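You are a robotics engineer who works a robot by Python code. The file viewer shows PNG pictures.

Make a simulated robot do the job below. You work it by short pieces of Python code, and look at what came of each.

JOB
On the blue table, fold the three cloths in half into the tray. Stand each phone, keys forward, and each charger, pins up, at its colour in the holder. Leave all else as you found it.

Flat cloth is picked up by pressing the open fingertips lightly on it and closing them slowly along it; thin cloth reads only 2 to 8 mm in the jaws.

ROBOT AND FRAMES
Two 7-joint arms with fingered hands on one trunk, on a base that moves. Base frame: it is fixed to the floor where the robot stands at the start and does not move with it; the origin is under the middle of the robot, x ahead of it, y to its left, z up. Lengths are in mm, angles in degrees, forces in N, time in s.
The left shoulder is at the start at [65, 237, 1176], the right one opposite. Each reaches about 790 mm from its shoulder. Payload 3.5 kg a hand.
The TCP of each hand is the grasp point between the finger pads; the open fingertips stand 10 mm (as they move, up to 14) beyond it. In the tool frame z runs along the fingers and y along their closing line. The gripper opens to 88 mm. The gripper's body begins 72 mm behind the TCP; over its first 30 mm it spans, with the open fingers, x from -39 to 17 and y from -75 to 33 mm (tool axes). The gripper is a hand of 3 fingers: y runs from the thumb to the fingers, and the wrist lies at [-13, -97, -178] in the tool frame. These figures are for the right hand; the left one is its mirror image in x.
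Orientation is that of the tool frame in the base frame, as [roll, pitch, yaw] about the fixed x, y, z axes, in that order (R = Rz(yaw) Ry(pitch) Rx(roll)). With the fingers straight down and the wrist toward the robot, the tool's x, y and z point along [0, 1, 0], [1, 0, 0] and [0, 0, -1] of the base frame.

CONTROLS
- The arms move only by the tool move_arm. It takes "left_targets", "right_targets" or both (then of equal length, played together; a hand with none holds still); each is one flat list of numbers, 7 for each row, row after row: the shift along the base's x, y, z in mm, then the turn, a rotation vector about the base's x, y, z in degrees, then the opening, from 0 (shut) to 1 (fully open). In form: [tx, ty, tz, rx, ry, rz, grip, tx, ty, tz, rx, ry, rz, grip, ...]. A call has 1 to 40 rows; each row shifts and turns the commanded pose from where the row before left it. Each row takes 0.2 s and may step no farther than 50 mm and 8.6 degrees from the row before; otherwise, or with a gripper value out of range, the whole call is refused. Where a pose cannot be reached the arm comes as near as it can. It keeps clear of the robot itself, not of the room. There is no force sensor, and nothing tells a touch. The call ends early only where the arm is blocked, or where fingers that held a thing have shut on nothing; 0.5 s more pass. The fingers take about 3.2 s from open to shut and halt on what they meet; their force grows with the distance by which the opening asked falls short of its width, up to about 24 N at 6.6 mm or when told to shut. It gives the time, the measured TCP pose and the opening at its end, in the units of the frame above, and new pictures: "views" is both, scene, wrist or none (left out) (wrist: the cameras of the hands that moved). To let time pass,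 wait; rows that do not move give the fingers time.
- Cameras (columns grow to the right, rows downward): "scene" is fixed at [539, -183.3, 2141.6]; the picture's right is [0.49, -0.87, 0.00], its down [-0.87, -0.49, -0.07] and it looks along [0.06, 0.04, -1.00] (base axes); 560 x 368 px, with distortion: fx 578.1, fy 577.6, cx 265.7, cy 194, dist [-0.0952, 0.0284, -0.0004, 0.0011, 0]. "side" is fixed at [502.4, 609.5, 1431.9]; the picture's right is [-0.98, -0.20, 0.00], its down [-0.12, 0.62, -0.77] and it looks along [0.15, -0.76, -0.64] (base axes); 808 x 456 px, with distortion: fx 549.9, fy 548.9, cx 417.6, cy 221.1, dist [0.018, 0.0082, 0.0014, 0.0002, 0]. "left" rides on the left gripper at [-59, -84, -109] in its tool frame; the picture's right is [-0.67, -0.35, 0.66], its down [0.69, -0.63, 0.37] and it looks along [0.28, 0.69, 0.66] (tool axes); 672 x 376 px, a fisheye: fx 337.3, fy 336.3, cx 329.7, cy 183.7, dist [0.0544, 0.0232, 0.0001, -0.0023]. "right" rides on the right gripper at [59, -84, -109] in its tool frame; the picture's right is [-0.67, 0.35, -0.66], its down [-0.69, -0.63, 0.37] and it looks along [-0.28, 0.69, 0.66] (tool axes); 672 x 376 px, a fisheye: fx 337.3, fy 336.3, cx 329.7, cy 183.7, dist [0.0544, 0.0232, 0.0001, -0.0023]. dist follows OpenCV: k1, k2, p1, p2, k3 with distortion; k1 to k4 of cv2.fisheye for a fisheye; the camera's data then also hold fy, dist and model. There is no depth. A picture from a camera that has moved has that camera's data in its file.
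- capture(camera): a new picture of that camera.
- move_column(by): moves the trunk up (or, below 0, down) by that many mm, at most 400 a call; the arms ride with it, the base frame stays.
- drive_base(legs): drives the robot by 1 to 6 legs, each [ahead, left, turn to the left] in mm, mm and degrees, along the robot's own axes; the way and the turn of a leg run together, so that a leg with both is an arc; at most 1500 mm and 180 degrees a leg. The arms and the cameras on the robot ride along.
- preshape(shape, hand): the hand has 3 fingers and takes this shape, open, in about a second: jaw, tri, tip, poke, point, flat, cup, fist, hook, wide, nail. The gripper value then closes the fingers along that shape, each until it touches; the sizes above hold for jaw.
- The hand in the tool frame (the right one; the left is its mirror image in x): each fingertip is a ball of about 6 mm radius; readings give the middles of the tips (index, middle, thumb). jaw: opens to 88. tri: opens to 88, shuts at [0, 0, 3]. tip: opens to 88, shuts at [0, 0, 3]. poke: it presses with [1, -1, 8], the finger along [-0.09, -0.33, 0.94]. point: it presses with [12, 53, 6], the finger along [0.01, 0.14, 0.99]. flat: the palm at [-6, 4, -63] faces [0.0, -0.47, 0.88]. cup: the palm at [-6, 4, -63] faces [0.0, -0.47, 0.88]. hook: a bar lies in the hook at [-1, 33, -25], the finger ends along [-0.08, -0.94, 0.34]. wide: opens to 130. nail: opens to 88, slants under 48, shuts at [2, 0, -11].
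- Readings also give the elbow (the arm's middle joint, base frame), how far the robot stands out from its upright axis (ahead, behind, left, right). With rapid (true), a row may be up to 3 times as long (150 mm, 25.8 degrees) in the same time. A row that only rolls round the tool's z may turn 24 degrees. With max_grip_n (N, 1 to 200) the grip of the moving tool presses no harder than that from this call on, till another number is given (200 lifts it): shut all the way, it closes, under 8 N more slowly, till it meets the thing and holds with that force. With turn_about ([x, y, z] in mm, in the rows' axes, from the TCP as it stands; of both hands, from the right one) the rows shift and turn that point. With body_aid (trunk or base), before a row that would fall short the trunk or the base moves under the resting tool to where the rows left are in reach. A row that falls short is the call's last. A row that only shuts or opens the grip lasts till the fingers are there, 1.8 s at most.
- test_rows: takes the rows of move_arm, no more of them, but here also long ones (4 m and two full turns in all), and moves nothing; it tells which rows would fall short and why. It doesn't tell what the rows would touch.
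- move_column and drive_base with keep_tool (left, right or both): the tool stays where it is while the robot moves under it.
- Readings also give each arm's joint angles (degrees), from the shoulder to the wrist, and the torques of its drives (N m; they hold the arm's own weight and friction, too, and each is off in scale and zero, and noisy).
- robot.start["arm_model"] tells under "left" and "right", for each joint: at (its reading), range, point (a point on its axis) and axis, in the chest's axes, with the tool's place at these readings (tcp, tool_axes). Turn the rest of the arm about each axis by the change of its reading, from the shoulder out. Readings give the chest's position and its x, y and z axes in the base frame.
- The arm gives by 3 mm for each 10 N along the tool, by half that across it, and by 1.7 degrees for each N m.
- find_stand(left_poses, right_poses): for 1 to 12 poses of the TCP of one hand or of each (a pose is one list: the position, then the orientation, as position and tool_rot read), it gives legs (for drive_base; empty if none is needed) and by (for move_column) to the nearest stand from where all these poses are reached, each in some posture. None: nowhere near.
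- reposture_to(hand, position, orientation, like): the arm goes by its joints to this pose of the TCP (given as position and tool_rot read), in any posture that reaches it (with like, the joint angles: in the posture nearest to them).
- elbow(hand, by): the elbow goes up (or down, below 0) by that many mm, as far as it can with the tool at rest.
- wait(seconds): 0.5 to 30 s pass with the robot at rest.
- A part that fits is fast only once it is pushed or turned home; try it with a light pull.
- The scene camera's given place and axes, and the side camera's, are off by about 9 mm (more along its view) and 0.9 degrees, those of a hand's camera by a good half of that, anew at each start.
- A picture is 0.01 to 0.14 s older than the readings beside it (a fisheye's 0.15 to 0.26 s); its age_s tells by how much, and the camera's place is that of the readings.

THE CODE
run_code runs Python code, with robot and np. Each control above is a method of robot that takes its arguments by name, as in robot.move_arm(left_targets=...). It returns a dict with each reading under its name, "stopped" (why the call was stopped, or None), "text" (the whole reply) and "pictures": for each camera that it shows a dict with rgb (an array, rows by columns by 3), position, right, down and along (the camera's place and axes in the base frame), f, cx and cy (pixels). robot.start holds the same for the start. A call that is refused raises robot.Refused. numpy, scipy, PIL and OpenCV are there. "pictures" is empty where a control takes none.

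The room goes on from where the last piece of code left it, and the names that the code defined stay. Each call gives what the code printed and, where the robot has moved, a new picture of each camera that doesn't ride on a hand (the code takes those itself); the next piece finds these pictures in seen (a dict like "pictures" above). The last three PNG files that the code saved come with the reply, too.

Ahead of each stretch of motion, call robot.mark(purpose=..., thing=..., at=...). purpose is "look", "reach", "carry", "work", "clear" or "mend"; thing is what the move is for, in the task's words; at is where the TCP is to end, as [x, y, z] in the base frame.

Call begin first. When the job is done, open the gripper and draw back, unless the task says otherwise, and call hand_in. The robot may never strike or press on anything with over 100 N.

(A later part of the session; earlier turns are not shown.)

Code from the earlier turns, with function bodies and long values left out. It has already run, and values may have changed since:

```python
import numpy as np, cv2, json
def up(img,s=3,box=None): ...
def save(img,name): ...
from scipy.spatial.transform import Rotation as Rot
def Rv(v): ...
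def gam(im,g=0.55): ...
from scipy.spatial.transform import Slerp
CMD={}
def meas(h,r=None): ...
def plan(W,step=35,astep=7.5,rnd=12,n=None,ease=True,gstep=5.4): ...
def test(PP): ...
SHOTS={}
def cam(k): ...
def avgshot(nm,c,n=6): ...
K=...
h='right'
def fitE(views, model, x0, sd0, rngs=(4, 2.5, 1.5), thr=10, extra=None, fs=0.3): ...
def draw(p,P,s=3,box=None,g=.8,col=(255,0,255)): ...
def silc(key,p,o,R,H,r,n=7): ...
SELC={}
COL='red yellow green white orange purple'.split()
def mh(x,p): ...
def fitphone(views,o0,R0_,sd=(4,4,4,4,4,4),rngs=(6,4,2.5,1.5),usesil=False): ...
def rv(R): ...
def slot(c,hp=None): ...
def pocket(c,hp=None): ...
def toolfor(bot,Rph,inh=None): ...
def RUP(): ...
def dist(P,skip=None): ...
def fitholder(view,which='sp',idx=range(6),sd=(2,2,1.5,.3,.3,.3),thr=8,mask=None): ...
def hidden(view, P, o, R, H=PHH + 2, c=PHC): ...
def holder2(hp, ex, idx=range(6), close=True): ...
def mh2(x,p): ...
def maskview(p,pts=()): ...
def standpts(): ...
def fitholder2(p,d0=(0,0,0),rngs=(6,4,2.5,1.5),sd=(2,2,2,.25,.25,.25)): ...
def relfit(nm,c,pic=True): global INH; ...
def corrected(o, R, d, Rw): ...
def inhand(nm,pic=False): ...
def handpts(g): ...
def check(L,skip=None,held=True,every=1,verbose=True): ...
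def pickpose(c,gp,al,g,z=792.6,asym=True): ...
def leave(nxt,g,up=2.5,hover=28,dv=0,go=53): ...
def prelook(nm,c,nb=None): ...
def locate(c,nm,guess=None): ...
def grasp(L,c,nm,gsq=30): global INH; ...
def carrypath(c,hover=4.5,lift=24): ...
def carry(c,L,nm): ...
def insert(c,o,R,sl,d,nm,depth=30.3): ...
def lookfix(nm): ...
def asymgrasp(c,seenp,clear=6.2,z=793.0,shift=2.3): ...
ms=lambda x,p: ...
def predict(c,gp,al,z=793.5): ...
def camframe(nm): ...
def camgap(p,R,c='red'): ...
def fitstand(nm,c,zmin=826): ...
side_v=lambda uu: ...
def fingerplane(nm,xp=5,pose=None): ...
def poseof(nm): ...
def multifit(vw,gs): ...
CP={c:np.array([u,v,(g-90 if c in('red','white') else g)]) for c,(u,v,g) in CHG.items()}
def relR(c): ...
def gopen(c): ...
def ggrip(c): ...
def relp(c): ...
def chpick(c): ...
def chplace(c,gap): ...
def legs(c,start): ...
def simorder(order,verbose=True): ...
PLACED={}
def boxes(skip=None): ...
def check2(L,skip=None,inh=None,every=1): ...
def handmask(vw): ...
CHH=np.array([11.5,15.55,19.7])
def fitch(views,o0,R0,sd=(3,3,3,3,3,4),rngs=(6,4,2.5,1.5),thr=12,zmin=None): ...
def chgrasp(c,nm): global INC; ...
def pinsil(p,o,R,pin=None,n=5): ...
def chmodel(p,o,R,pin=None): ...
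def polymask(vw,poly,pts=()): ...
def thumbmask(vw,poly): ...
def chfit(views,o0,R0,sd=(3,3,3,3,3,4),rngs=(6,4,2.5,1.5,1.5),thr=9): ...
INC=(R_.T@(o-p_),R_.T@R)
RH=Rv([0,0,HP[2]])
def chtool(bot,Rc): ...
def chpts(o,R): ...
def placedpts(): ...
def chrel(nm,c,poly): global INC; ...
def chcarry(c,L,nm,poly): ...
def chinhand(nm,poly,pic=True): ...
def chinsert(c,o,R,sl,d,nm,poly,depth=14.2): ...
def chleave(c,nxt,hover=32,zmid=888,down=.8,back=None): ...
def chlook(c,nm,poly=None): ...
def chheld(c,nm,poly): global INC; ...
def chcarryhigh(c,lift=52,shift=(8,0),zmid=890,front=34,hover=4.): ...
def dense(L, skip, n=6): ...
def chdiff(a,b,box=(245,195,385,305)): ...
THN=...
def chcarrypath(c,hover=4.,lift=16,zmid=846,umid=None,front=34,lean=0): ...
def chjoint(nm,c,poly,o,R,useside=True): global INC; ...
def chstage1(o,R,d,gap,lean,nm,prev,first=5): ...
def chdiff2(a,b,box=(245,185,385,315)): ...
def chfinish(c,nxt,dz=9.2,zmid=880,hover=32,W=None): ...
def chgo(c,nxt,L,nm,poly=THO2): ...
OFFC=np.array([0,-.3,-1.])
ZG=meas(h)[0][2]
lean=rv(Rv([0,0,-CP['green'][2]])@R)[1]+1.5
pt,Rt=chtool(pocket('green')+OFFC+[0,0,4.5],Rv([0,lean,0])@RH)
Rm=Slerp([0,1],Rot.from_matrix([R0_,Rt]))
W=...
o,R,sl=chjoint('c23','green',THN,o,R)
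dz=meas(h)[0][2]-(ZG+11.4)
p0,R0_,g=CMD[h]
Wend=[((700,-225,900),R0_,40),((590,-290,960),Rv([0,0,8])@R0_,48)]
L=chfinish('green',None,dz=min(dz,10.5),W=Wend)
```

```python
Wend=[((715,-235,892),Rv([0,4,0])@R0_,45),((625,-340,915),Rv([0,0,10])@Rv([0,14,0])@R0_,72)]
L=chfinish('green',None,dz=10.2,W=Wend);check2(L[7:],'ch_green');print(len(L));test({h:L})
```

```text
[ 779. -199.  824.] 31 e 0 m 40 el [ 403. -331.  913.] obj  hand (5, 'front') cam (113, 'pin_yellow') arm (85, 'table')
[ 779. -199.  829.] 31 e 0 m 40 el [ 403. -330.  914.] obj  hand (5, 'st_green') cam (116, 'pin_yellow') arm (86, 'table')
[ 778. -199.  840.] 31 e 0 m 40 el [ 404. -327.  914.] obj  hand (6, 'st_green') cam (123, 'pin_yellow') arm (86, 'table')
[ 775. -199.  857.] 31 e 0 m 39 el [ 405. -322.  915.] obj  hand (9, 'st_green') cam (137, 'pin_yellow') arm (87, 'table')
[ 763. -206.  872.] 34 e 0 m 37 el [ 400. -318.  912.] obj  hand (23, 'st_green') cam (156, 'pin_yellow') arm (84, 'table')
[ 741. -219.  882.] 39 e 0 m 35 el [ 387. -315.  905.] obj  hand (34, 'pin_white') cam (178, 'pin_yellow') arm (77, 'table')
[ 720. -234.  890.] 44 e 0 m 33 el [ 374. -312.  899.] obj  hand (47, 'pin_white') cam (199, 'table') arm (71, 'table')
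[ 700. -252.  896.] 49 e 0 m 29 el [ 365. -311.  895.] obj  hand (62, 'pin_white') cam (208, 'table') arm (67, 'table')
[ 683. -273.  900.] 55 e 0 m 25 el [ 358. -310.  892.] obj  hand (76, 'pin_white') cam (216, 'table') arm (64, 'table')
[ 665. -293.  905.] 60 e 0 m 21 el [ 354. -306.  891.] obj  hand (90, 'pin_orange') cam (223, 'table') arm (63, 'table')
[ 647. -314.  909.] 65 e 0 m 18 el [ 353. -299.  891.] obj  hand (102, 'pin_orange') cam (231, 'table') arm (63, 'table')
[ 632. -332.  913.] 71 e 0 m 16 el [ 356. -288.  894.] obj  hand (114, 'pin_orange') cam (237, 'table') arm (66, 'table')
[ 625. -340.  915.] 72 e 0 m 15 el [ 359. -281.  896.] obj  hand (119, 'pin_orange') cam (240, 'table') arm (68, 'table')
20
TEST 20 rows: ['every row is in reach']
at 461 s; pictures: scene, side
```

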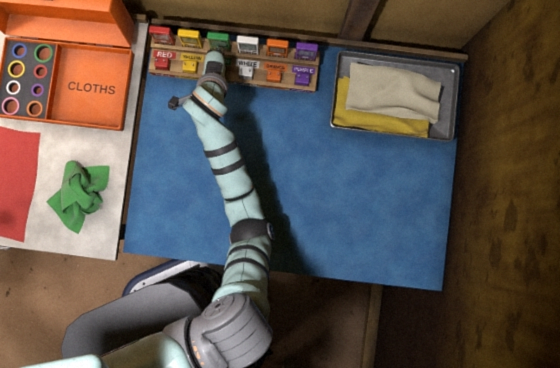

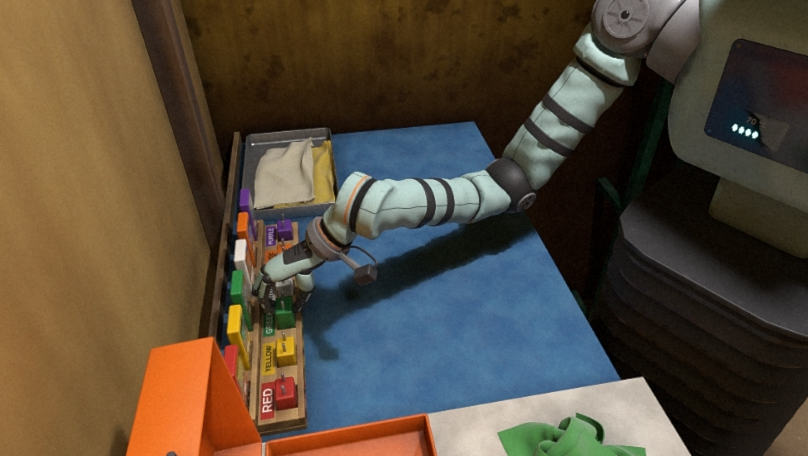

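```python
chgo('green',None,L,'c25')
avgshot('end','right',3);avgshot('end','side',6);avgshot('end','scene',6)
save(gam(up(SHOTS['end_right']['rgb'],2),.75),'a.png')
save(gam(up(SHOTS['end_scene']['rgb'],4,(120,5,480,160)),.75),'b.png')
save(gam(up(SHOTS['end_side']['rgb'],4,(200,110,380,450)),.75),'c.png')
```

```text
right at [ 779.79 -197.74  825.8 ] err [0.15 1.   1.65] rot [ 0.05  0.03 -0.08] open 19.8 elbow [ 401.92 -329.64  913.  ] q [26.0, 16.8, 10.5, 89.1, 15.1, -81.6, 52.0]
   tips [[6.1, 15.9, 3.1], [-8.5, 15.2, 3.2], [1.6, -15.9, 2.4]] tq [9.35, 4.61, 1.38, 5.21, -0.07, 0.43, 0.07]
t 462.6 chest [  88.74 -143.13 1176.3 ] travel [-253.0, 202.0]
right at [ 625.14 -338.9   916.5 ] err [0.14 1.1  1.5 ] rot [ 0.16 -0.15 -0.07] open 70.2 elbow [ 347.57 -361.1   890.  ] q [15.3, 12.8, 39.1, 128.9, 68.4, -143.1, 50.6]
   tips [[4.5, 42.0, 3.2], [-9.3, 41.7, 3.3], [0.1, -42.7, 2.1]] tq [6.0, 4.63, 0.61, 3.65, 0.11, 0.25, 0.09]
t 466.6 chest [  88.19 -143.66 1176.7 ] travel [-253.0, 202.0]
at 467 s; pictures: scene, side, a.png, b.png, c.png
```

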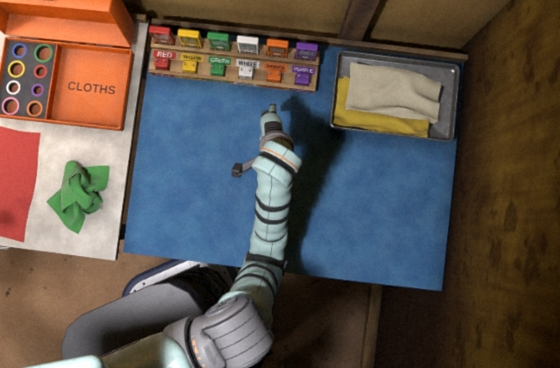

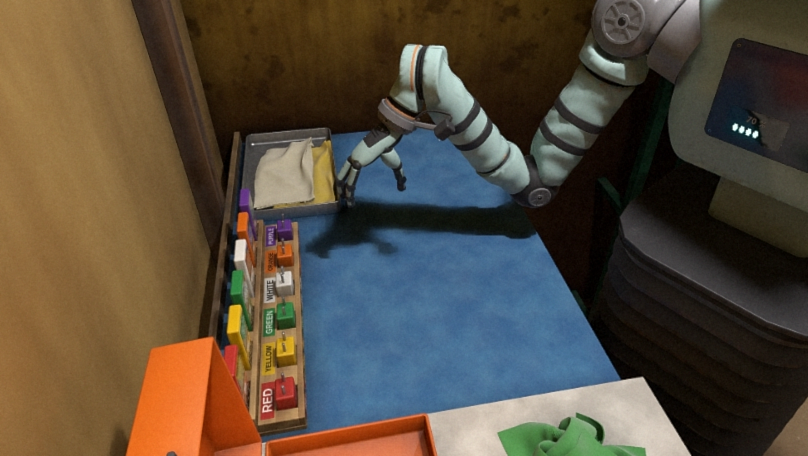

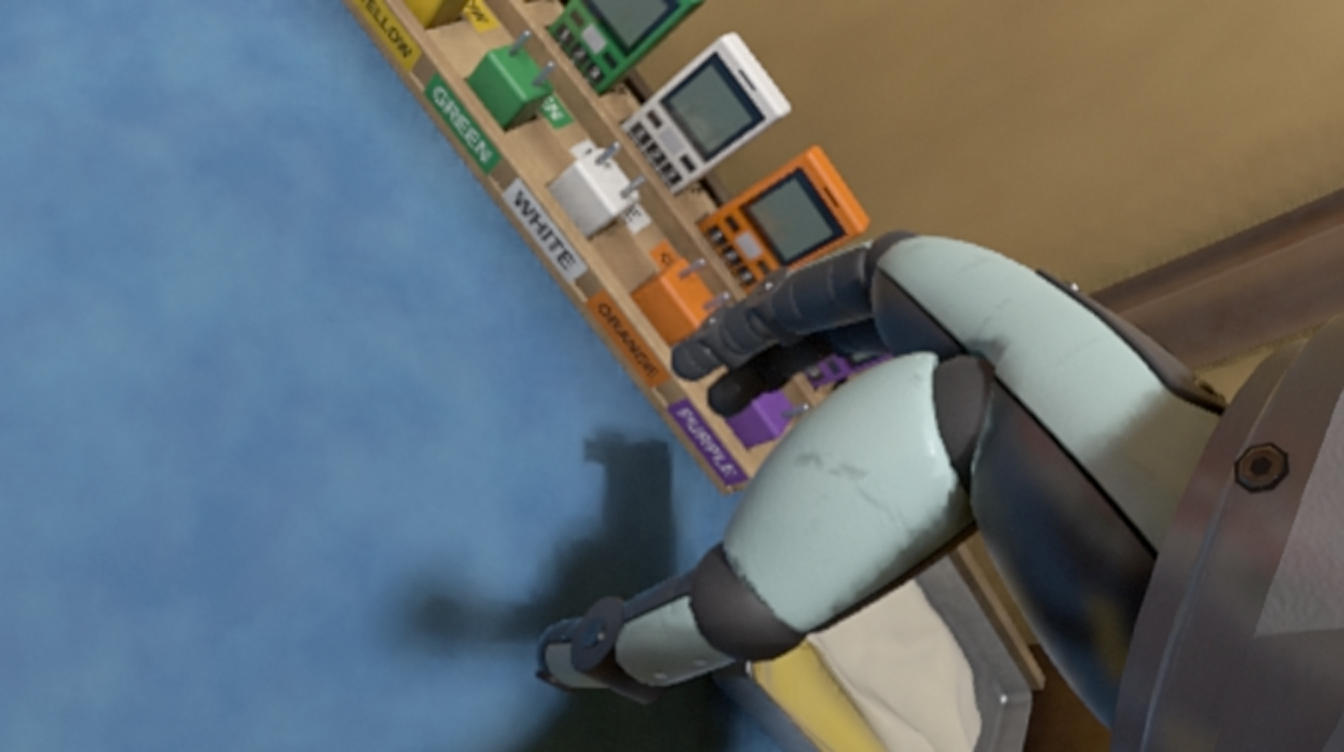

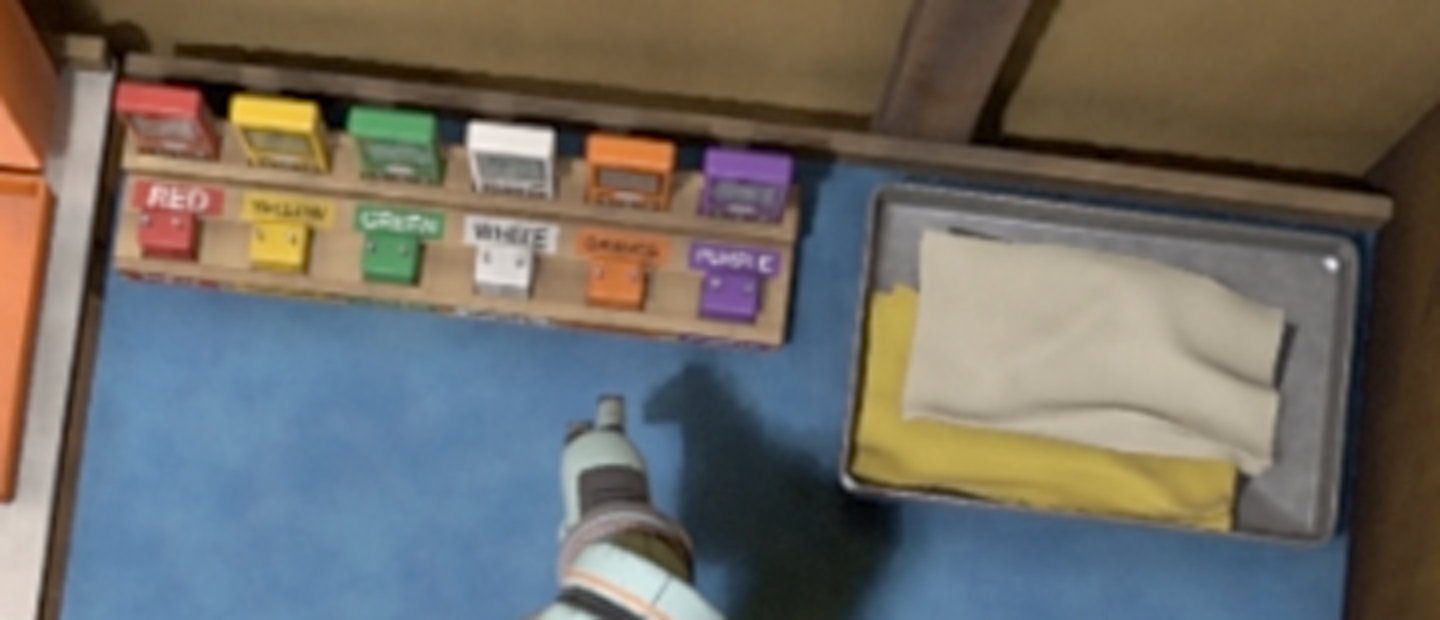

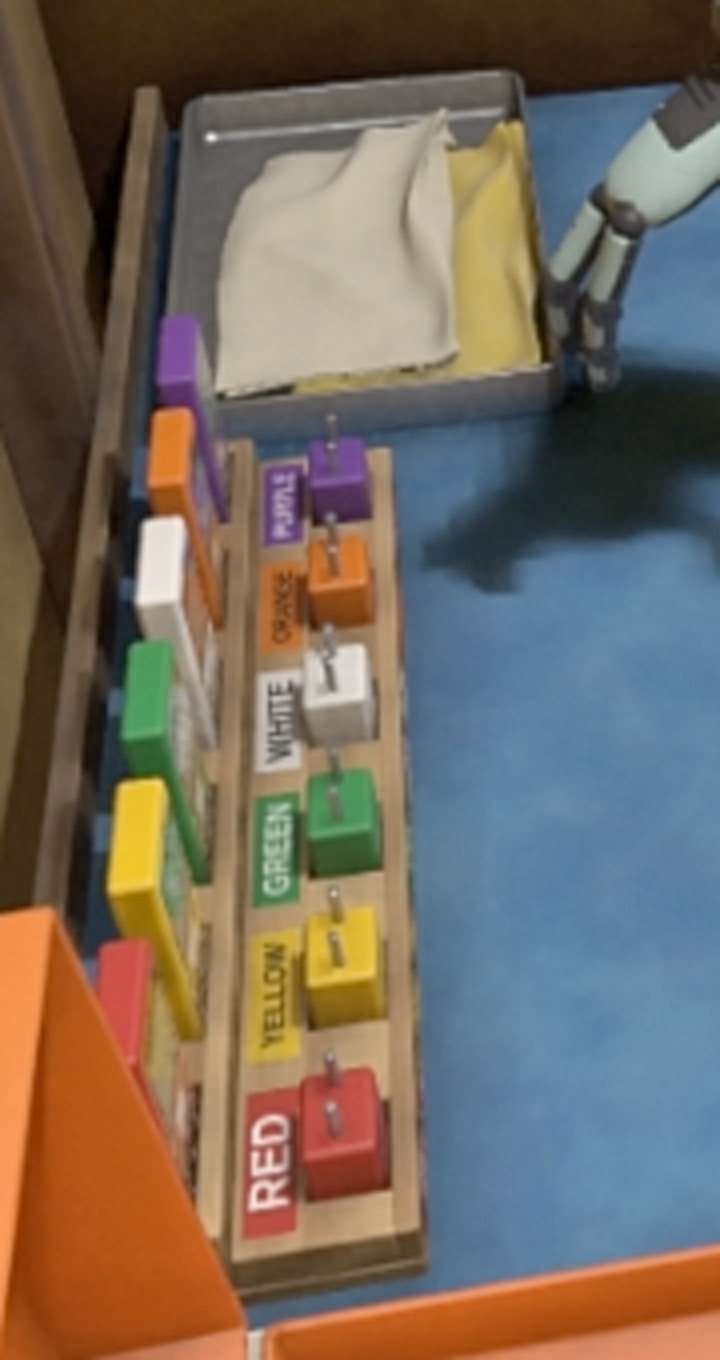

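```python
vs=[cam('end_side'),cam('end_scene')]
for c in COL:
    SELC.clear();o0=pocket(c)+[0,0,5.2]
    def m(x,p):
        F=silc('x',p,o0+x[:3],Rv(x[3:])@RH,CHH,2,n=3);k=F[0][:,2]>811 if 'k' not in K else K['k'][p['cam']];return tuple(a[k] for a in F)
    K={};K['k']={p['cam']:silc('x',p,o0,RH,CHH,2,n=3)[0][:,2]>811 for p in vs}
    x,s,res=fitE(vs,m,np.zeros(6),(1.2,1.2,3,2,2,2),rngs=(2,1.5),thr=12);print('charger',c,x.round(1),res)
for c in('green','white','orange'):
    x,s,res,P,vw=fitstand('end',c);print('phone',c,x.round(1),res)
for c,nm in(('red','c11'),('yellow','c23'),('purple','c13')):
    x,s,res,P,vw=fitstand(nm,c);print('phone',c,nm,x.round(1),res)
st=robot.start['pictures']
save(np.vstack([gam(up(st['scene']['rgb'],2),.75),gam(up(SHOTS['end_scene']['rgb'],2),.75)]),'a.png')
save(np.vstack([gam(st['side']['rgb'],.75),gam(SHOTS['end_side']['rgb'],.75)]),'b.png')
avgshot('end','left',1);save(gam(up(SHOTS['end_left']['rgb'],2),.75),'c.png');print(meas('left')[0],CMD['left'][2])
```

```text
charger red [-0.   0.9 -1.5  0.6 -0.5  2.4] [(20, 0.12), (23, 0.35)]
charger yellow [  3.   -0.5  -0.6  -0.7 -15.3  -1.5] [(19, 0.14), (19, 0.2)]
charger green [ 0.   0.8 -1.9  0.8  3.2 -6.7] [(18, 0.19), (26, 0.49)]
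charger white [ 0.8  0.5 -2.3  0.1  0.1  2.5] [(27, 0.25), (27, 0.21)]
charger orange [-1.1  4.   7.7 -0.3 -0.6  1.7] [(18, 0.15), (11, 0.91)]
charger purple [-0.5  1.9 -1.5  0.2  0.8 -1.5] [(19, 0.18), (21, 0.23)]
phone green [-0.4 -0.3 -1.5  0.1 -0.3  0.3] [(44, 0.07)]
phone white [-0.3 -0.4 -2.  -0.1  0.6 -0.1] [(75, 0.06)]
phone orange [-1.1 -0.7 -1.4  0.   0.5 -0.1] [(68, 0.09)]
phone red c11 [ 1.3 -0.5  0.2  0.1 -0.1 -0.3] [(86, 0.1)]
phone yellow c23 [ 2.  -0.1 -0.1  0.1 -0.1 -0. ] [(90, 0.09)]
phone purple c13 [ 0.8 -0.3 -0.2  0.  -0.2  0.4] [(51, 0.09)]
[ 416.17  311.31 1016.4 ] 40
at 467 s; pictures: a.png, b.png, c.png
```

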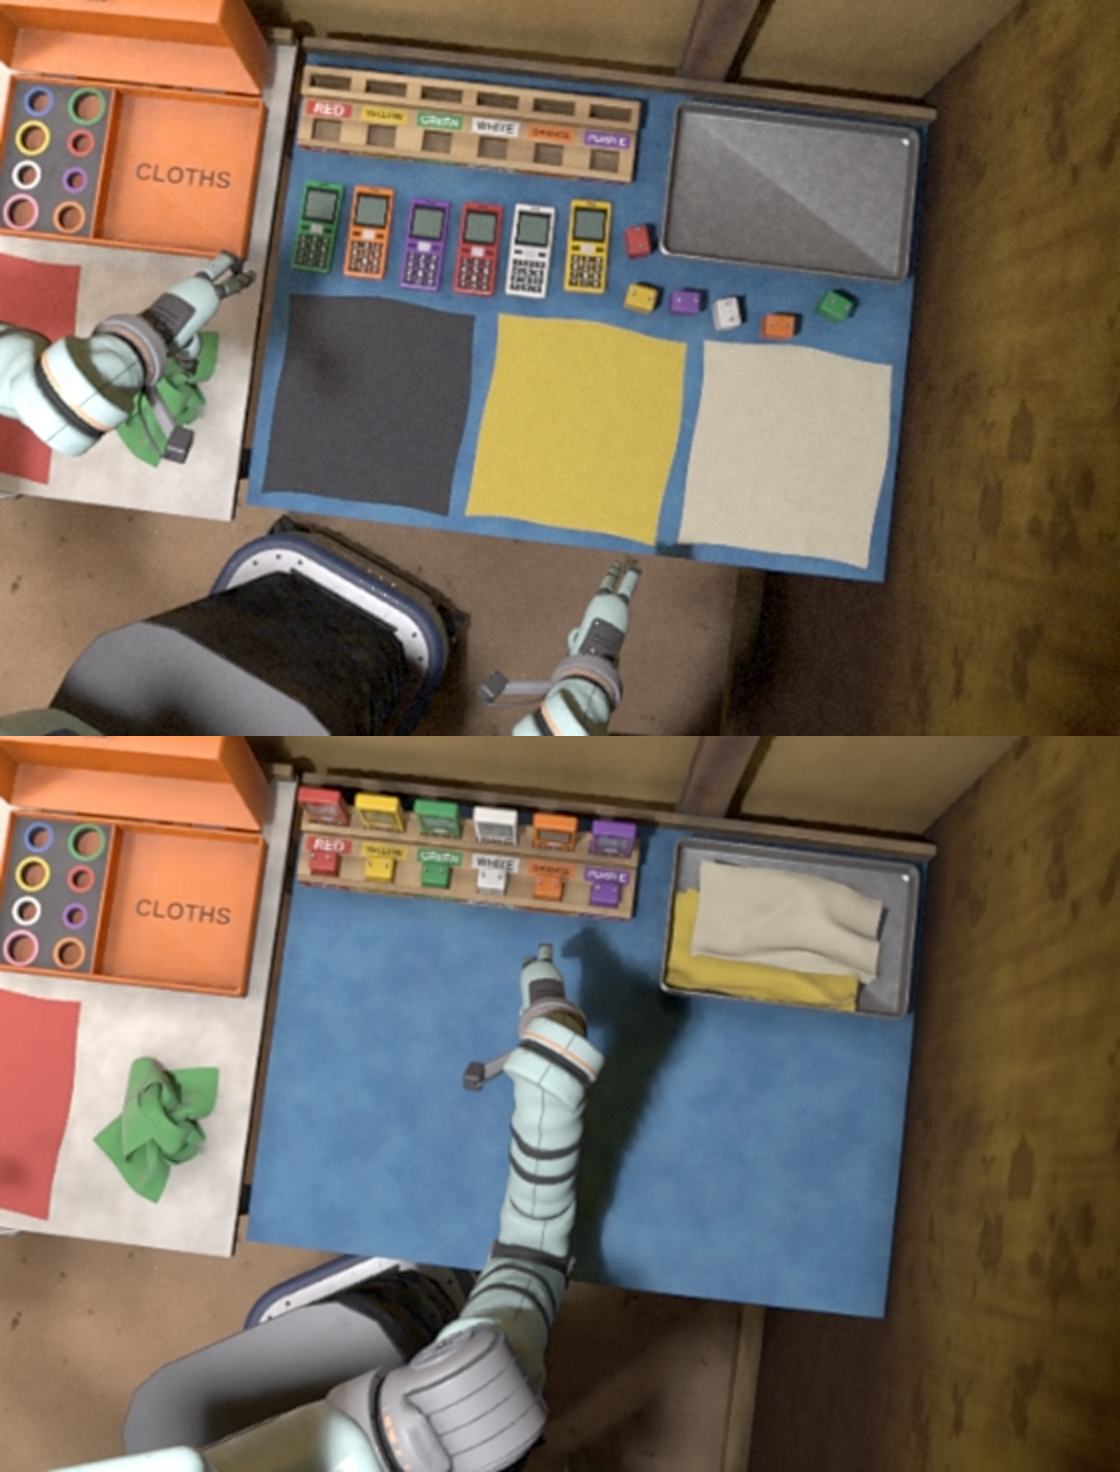

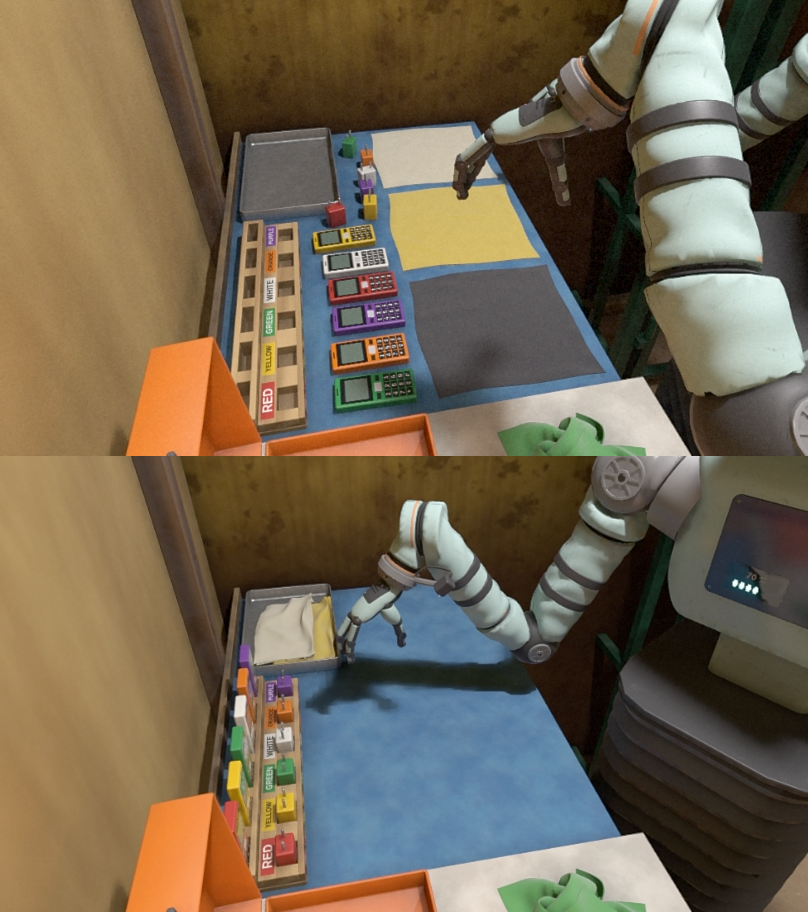

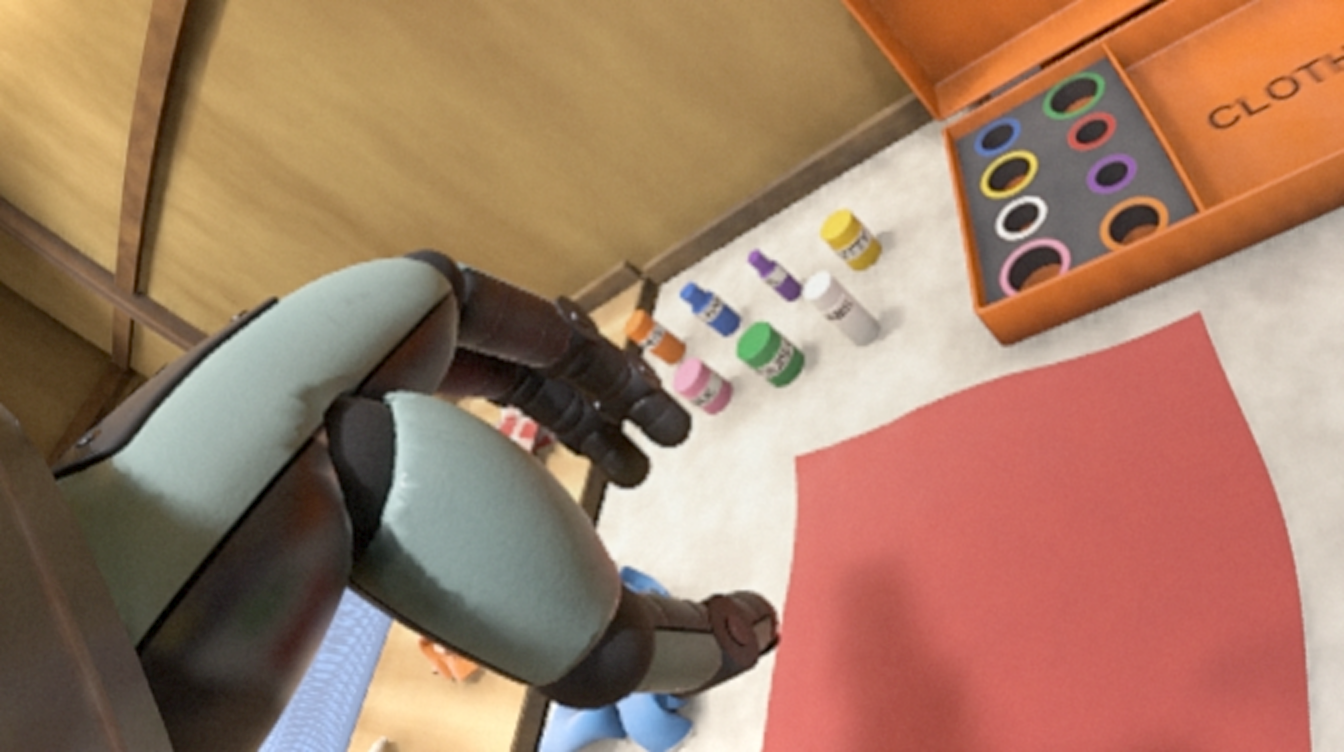

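```python
ims=[]
for c,nm in(('red','c11'),('yellow','c23'),('green','end'),('white','end'),('orange','end')):
    vw=cam(nm+'_right');maskview(vw);SELC.clear();o0=pocket(c)+[0,0,5.2];k=chmodel(vw,o0,RH)[0][:,2]>812
    m=lambda x,p:tuple(a[k] for a in chmodel(p,o0+x[:3],Rv(x[3:])@RH))
    x,s,res=fitE([vw],m,np.zeros(6),(1.2,1.2,3,3,3,3),rngs=(3,2,1.5),thr=9);print(c,nm,x.round(1),res)
    ims.append(cv2.resize(draw(vw,m(x,vw)[0],6,g=.7),(300,320)))
v_=cam('end_side');SELC.clear();P=np.vstack([np.vstack([silc(c,v_,pocket(c)+[0,0,5.2],RH,CHH,2,n=4)[0],pocket(c)+[[0,9.5,41.8],[0,-9.5,41.8]]]) for c in COL]);P=P[P[:,2]>812]
save(np.hstack(ims),'a.png');save(draw(v_,P,6,g=.7),'b.png')
```

```text
red c11 [-0.6  0.3 -0.8 -0.1  2.5  0.7] [(37, 0.13)]
yellow c23 [ 3.   0.1 -2.8  0.1 -2.6 -2.4] [(44, 0.21)]
green end [-2.2  0.2 -3.3 -1.8  3.9 -0.1] [(35, 0.13)]
white end [ 3.4  1.4 -5.9  2.3 -2.3  1.8] [(53, 0.22)]
orange end [ 0.1 -0.6  1.3 -2.6  3.2 -1.7] [(10, 0.22)]
at 467 s; pictures: a.png, b.png
```

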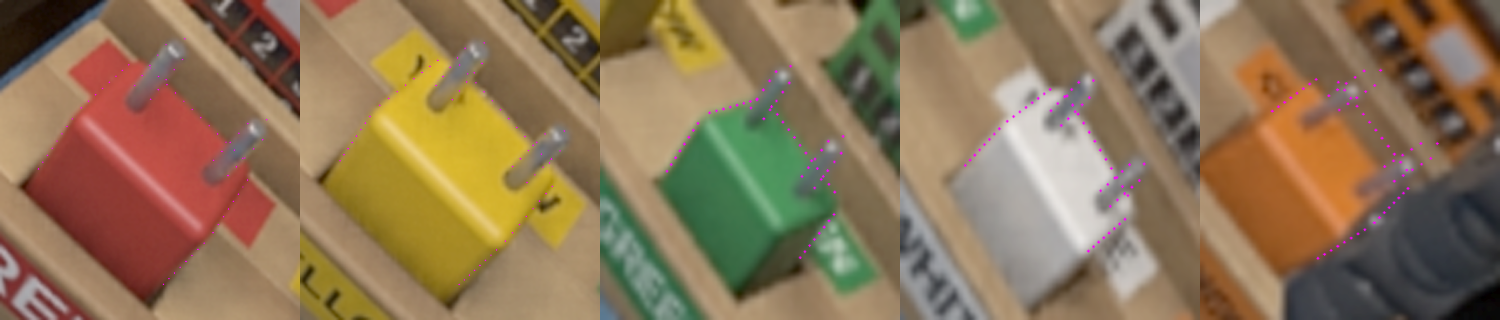

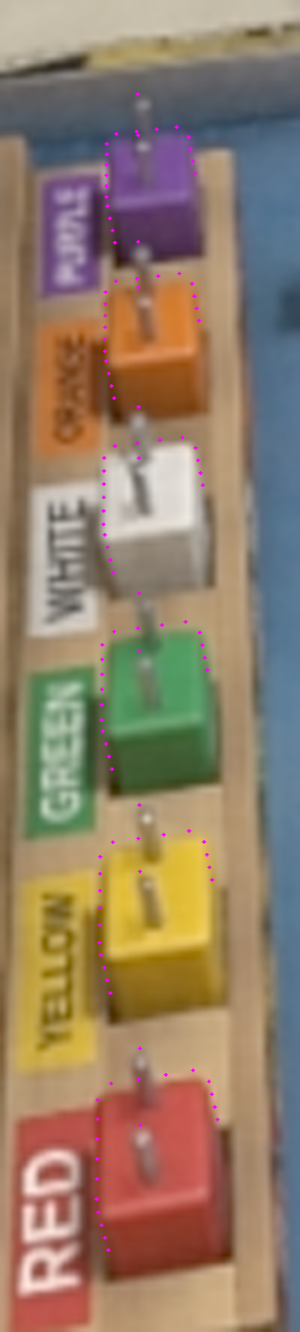

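Request:
hand_in()

```text
Handed in.
```

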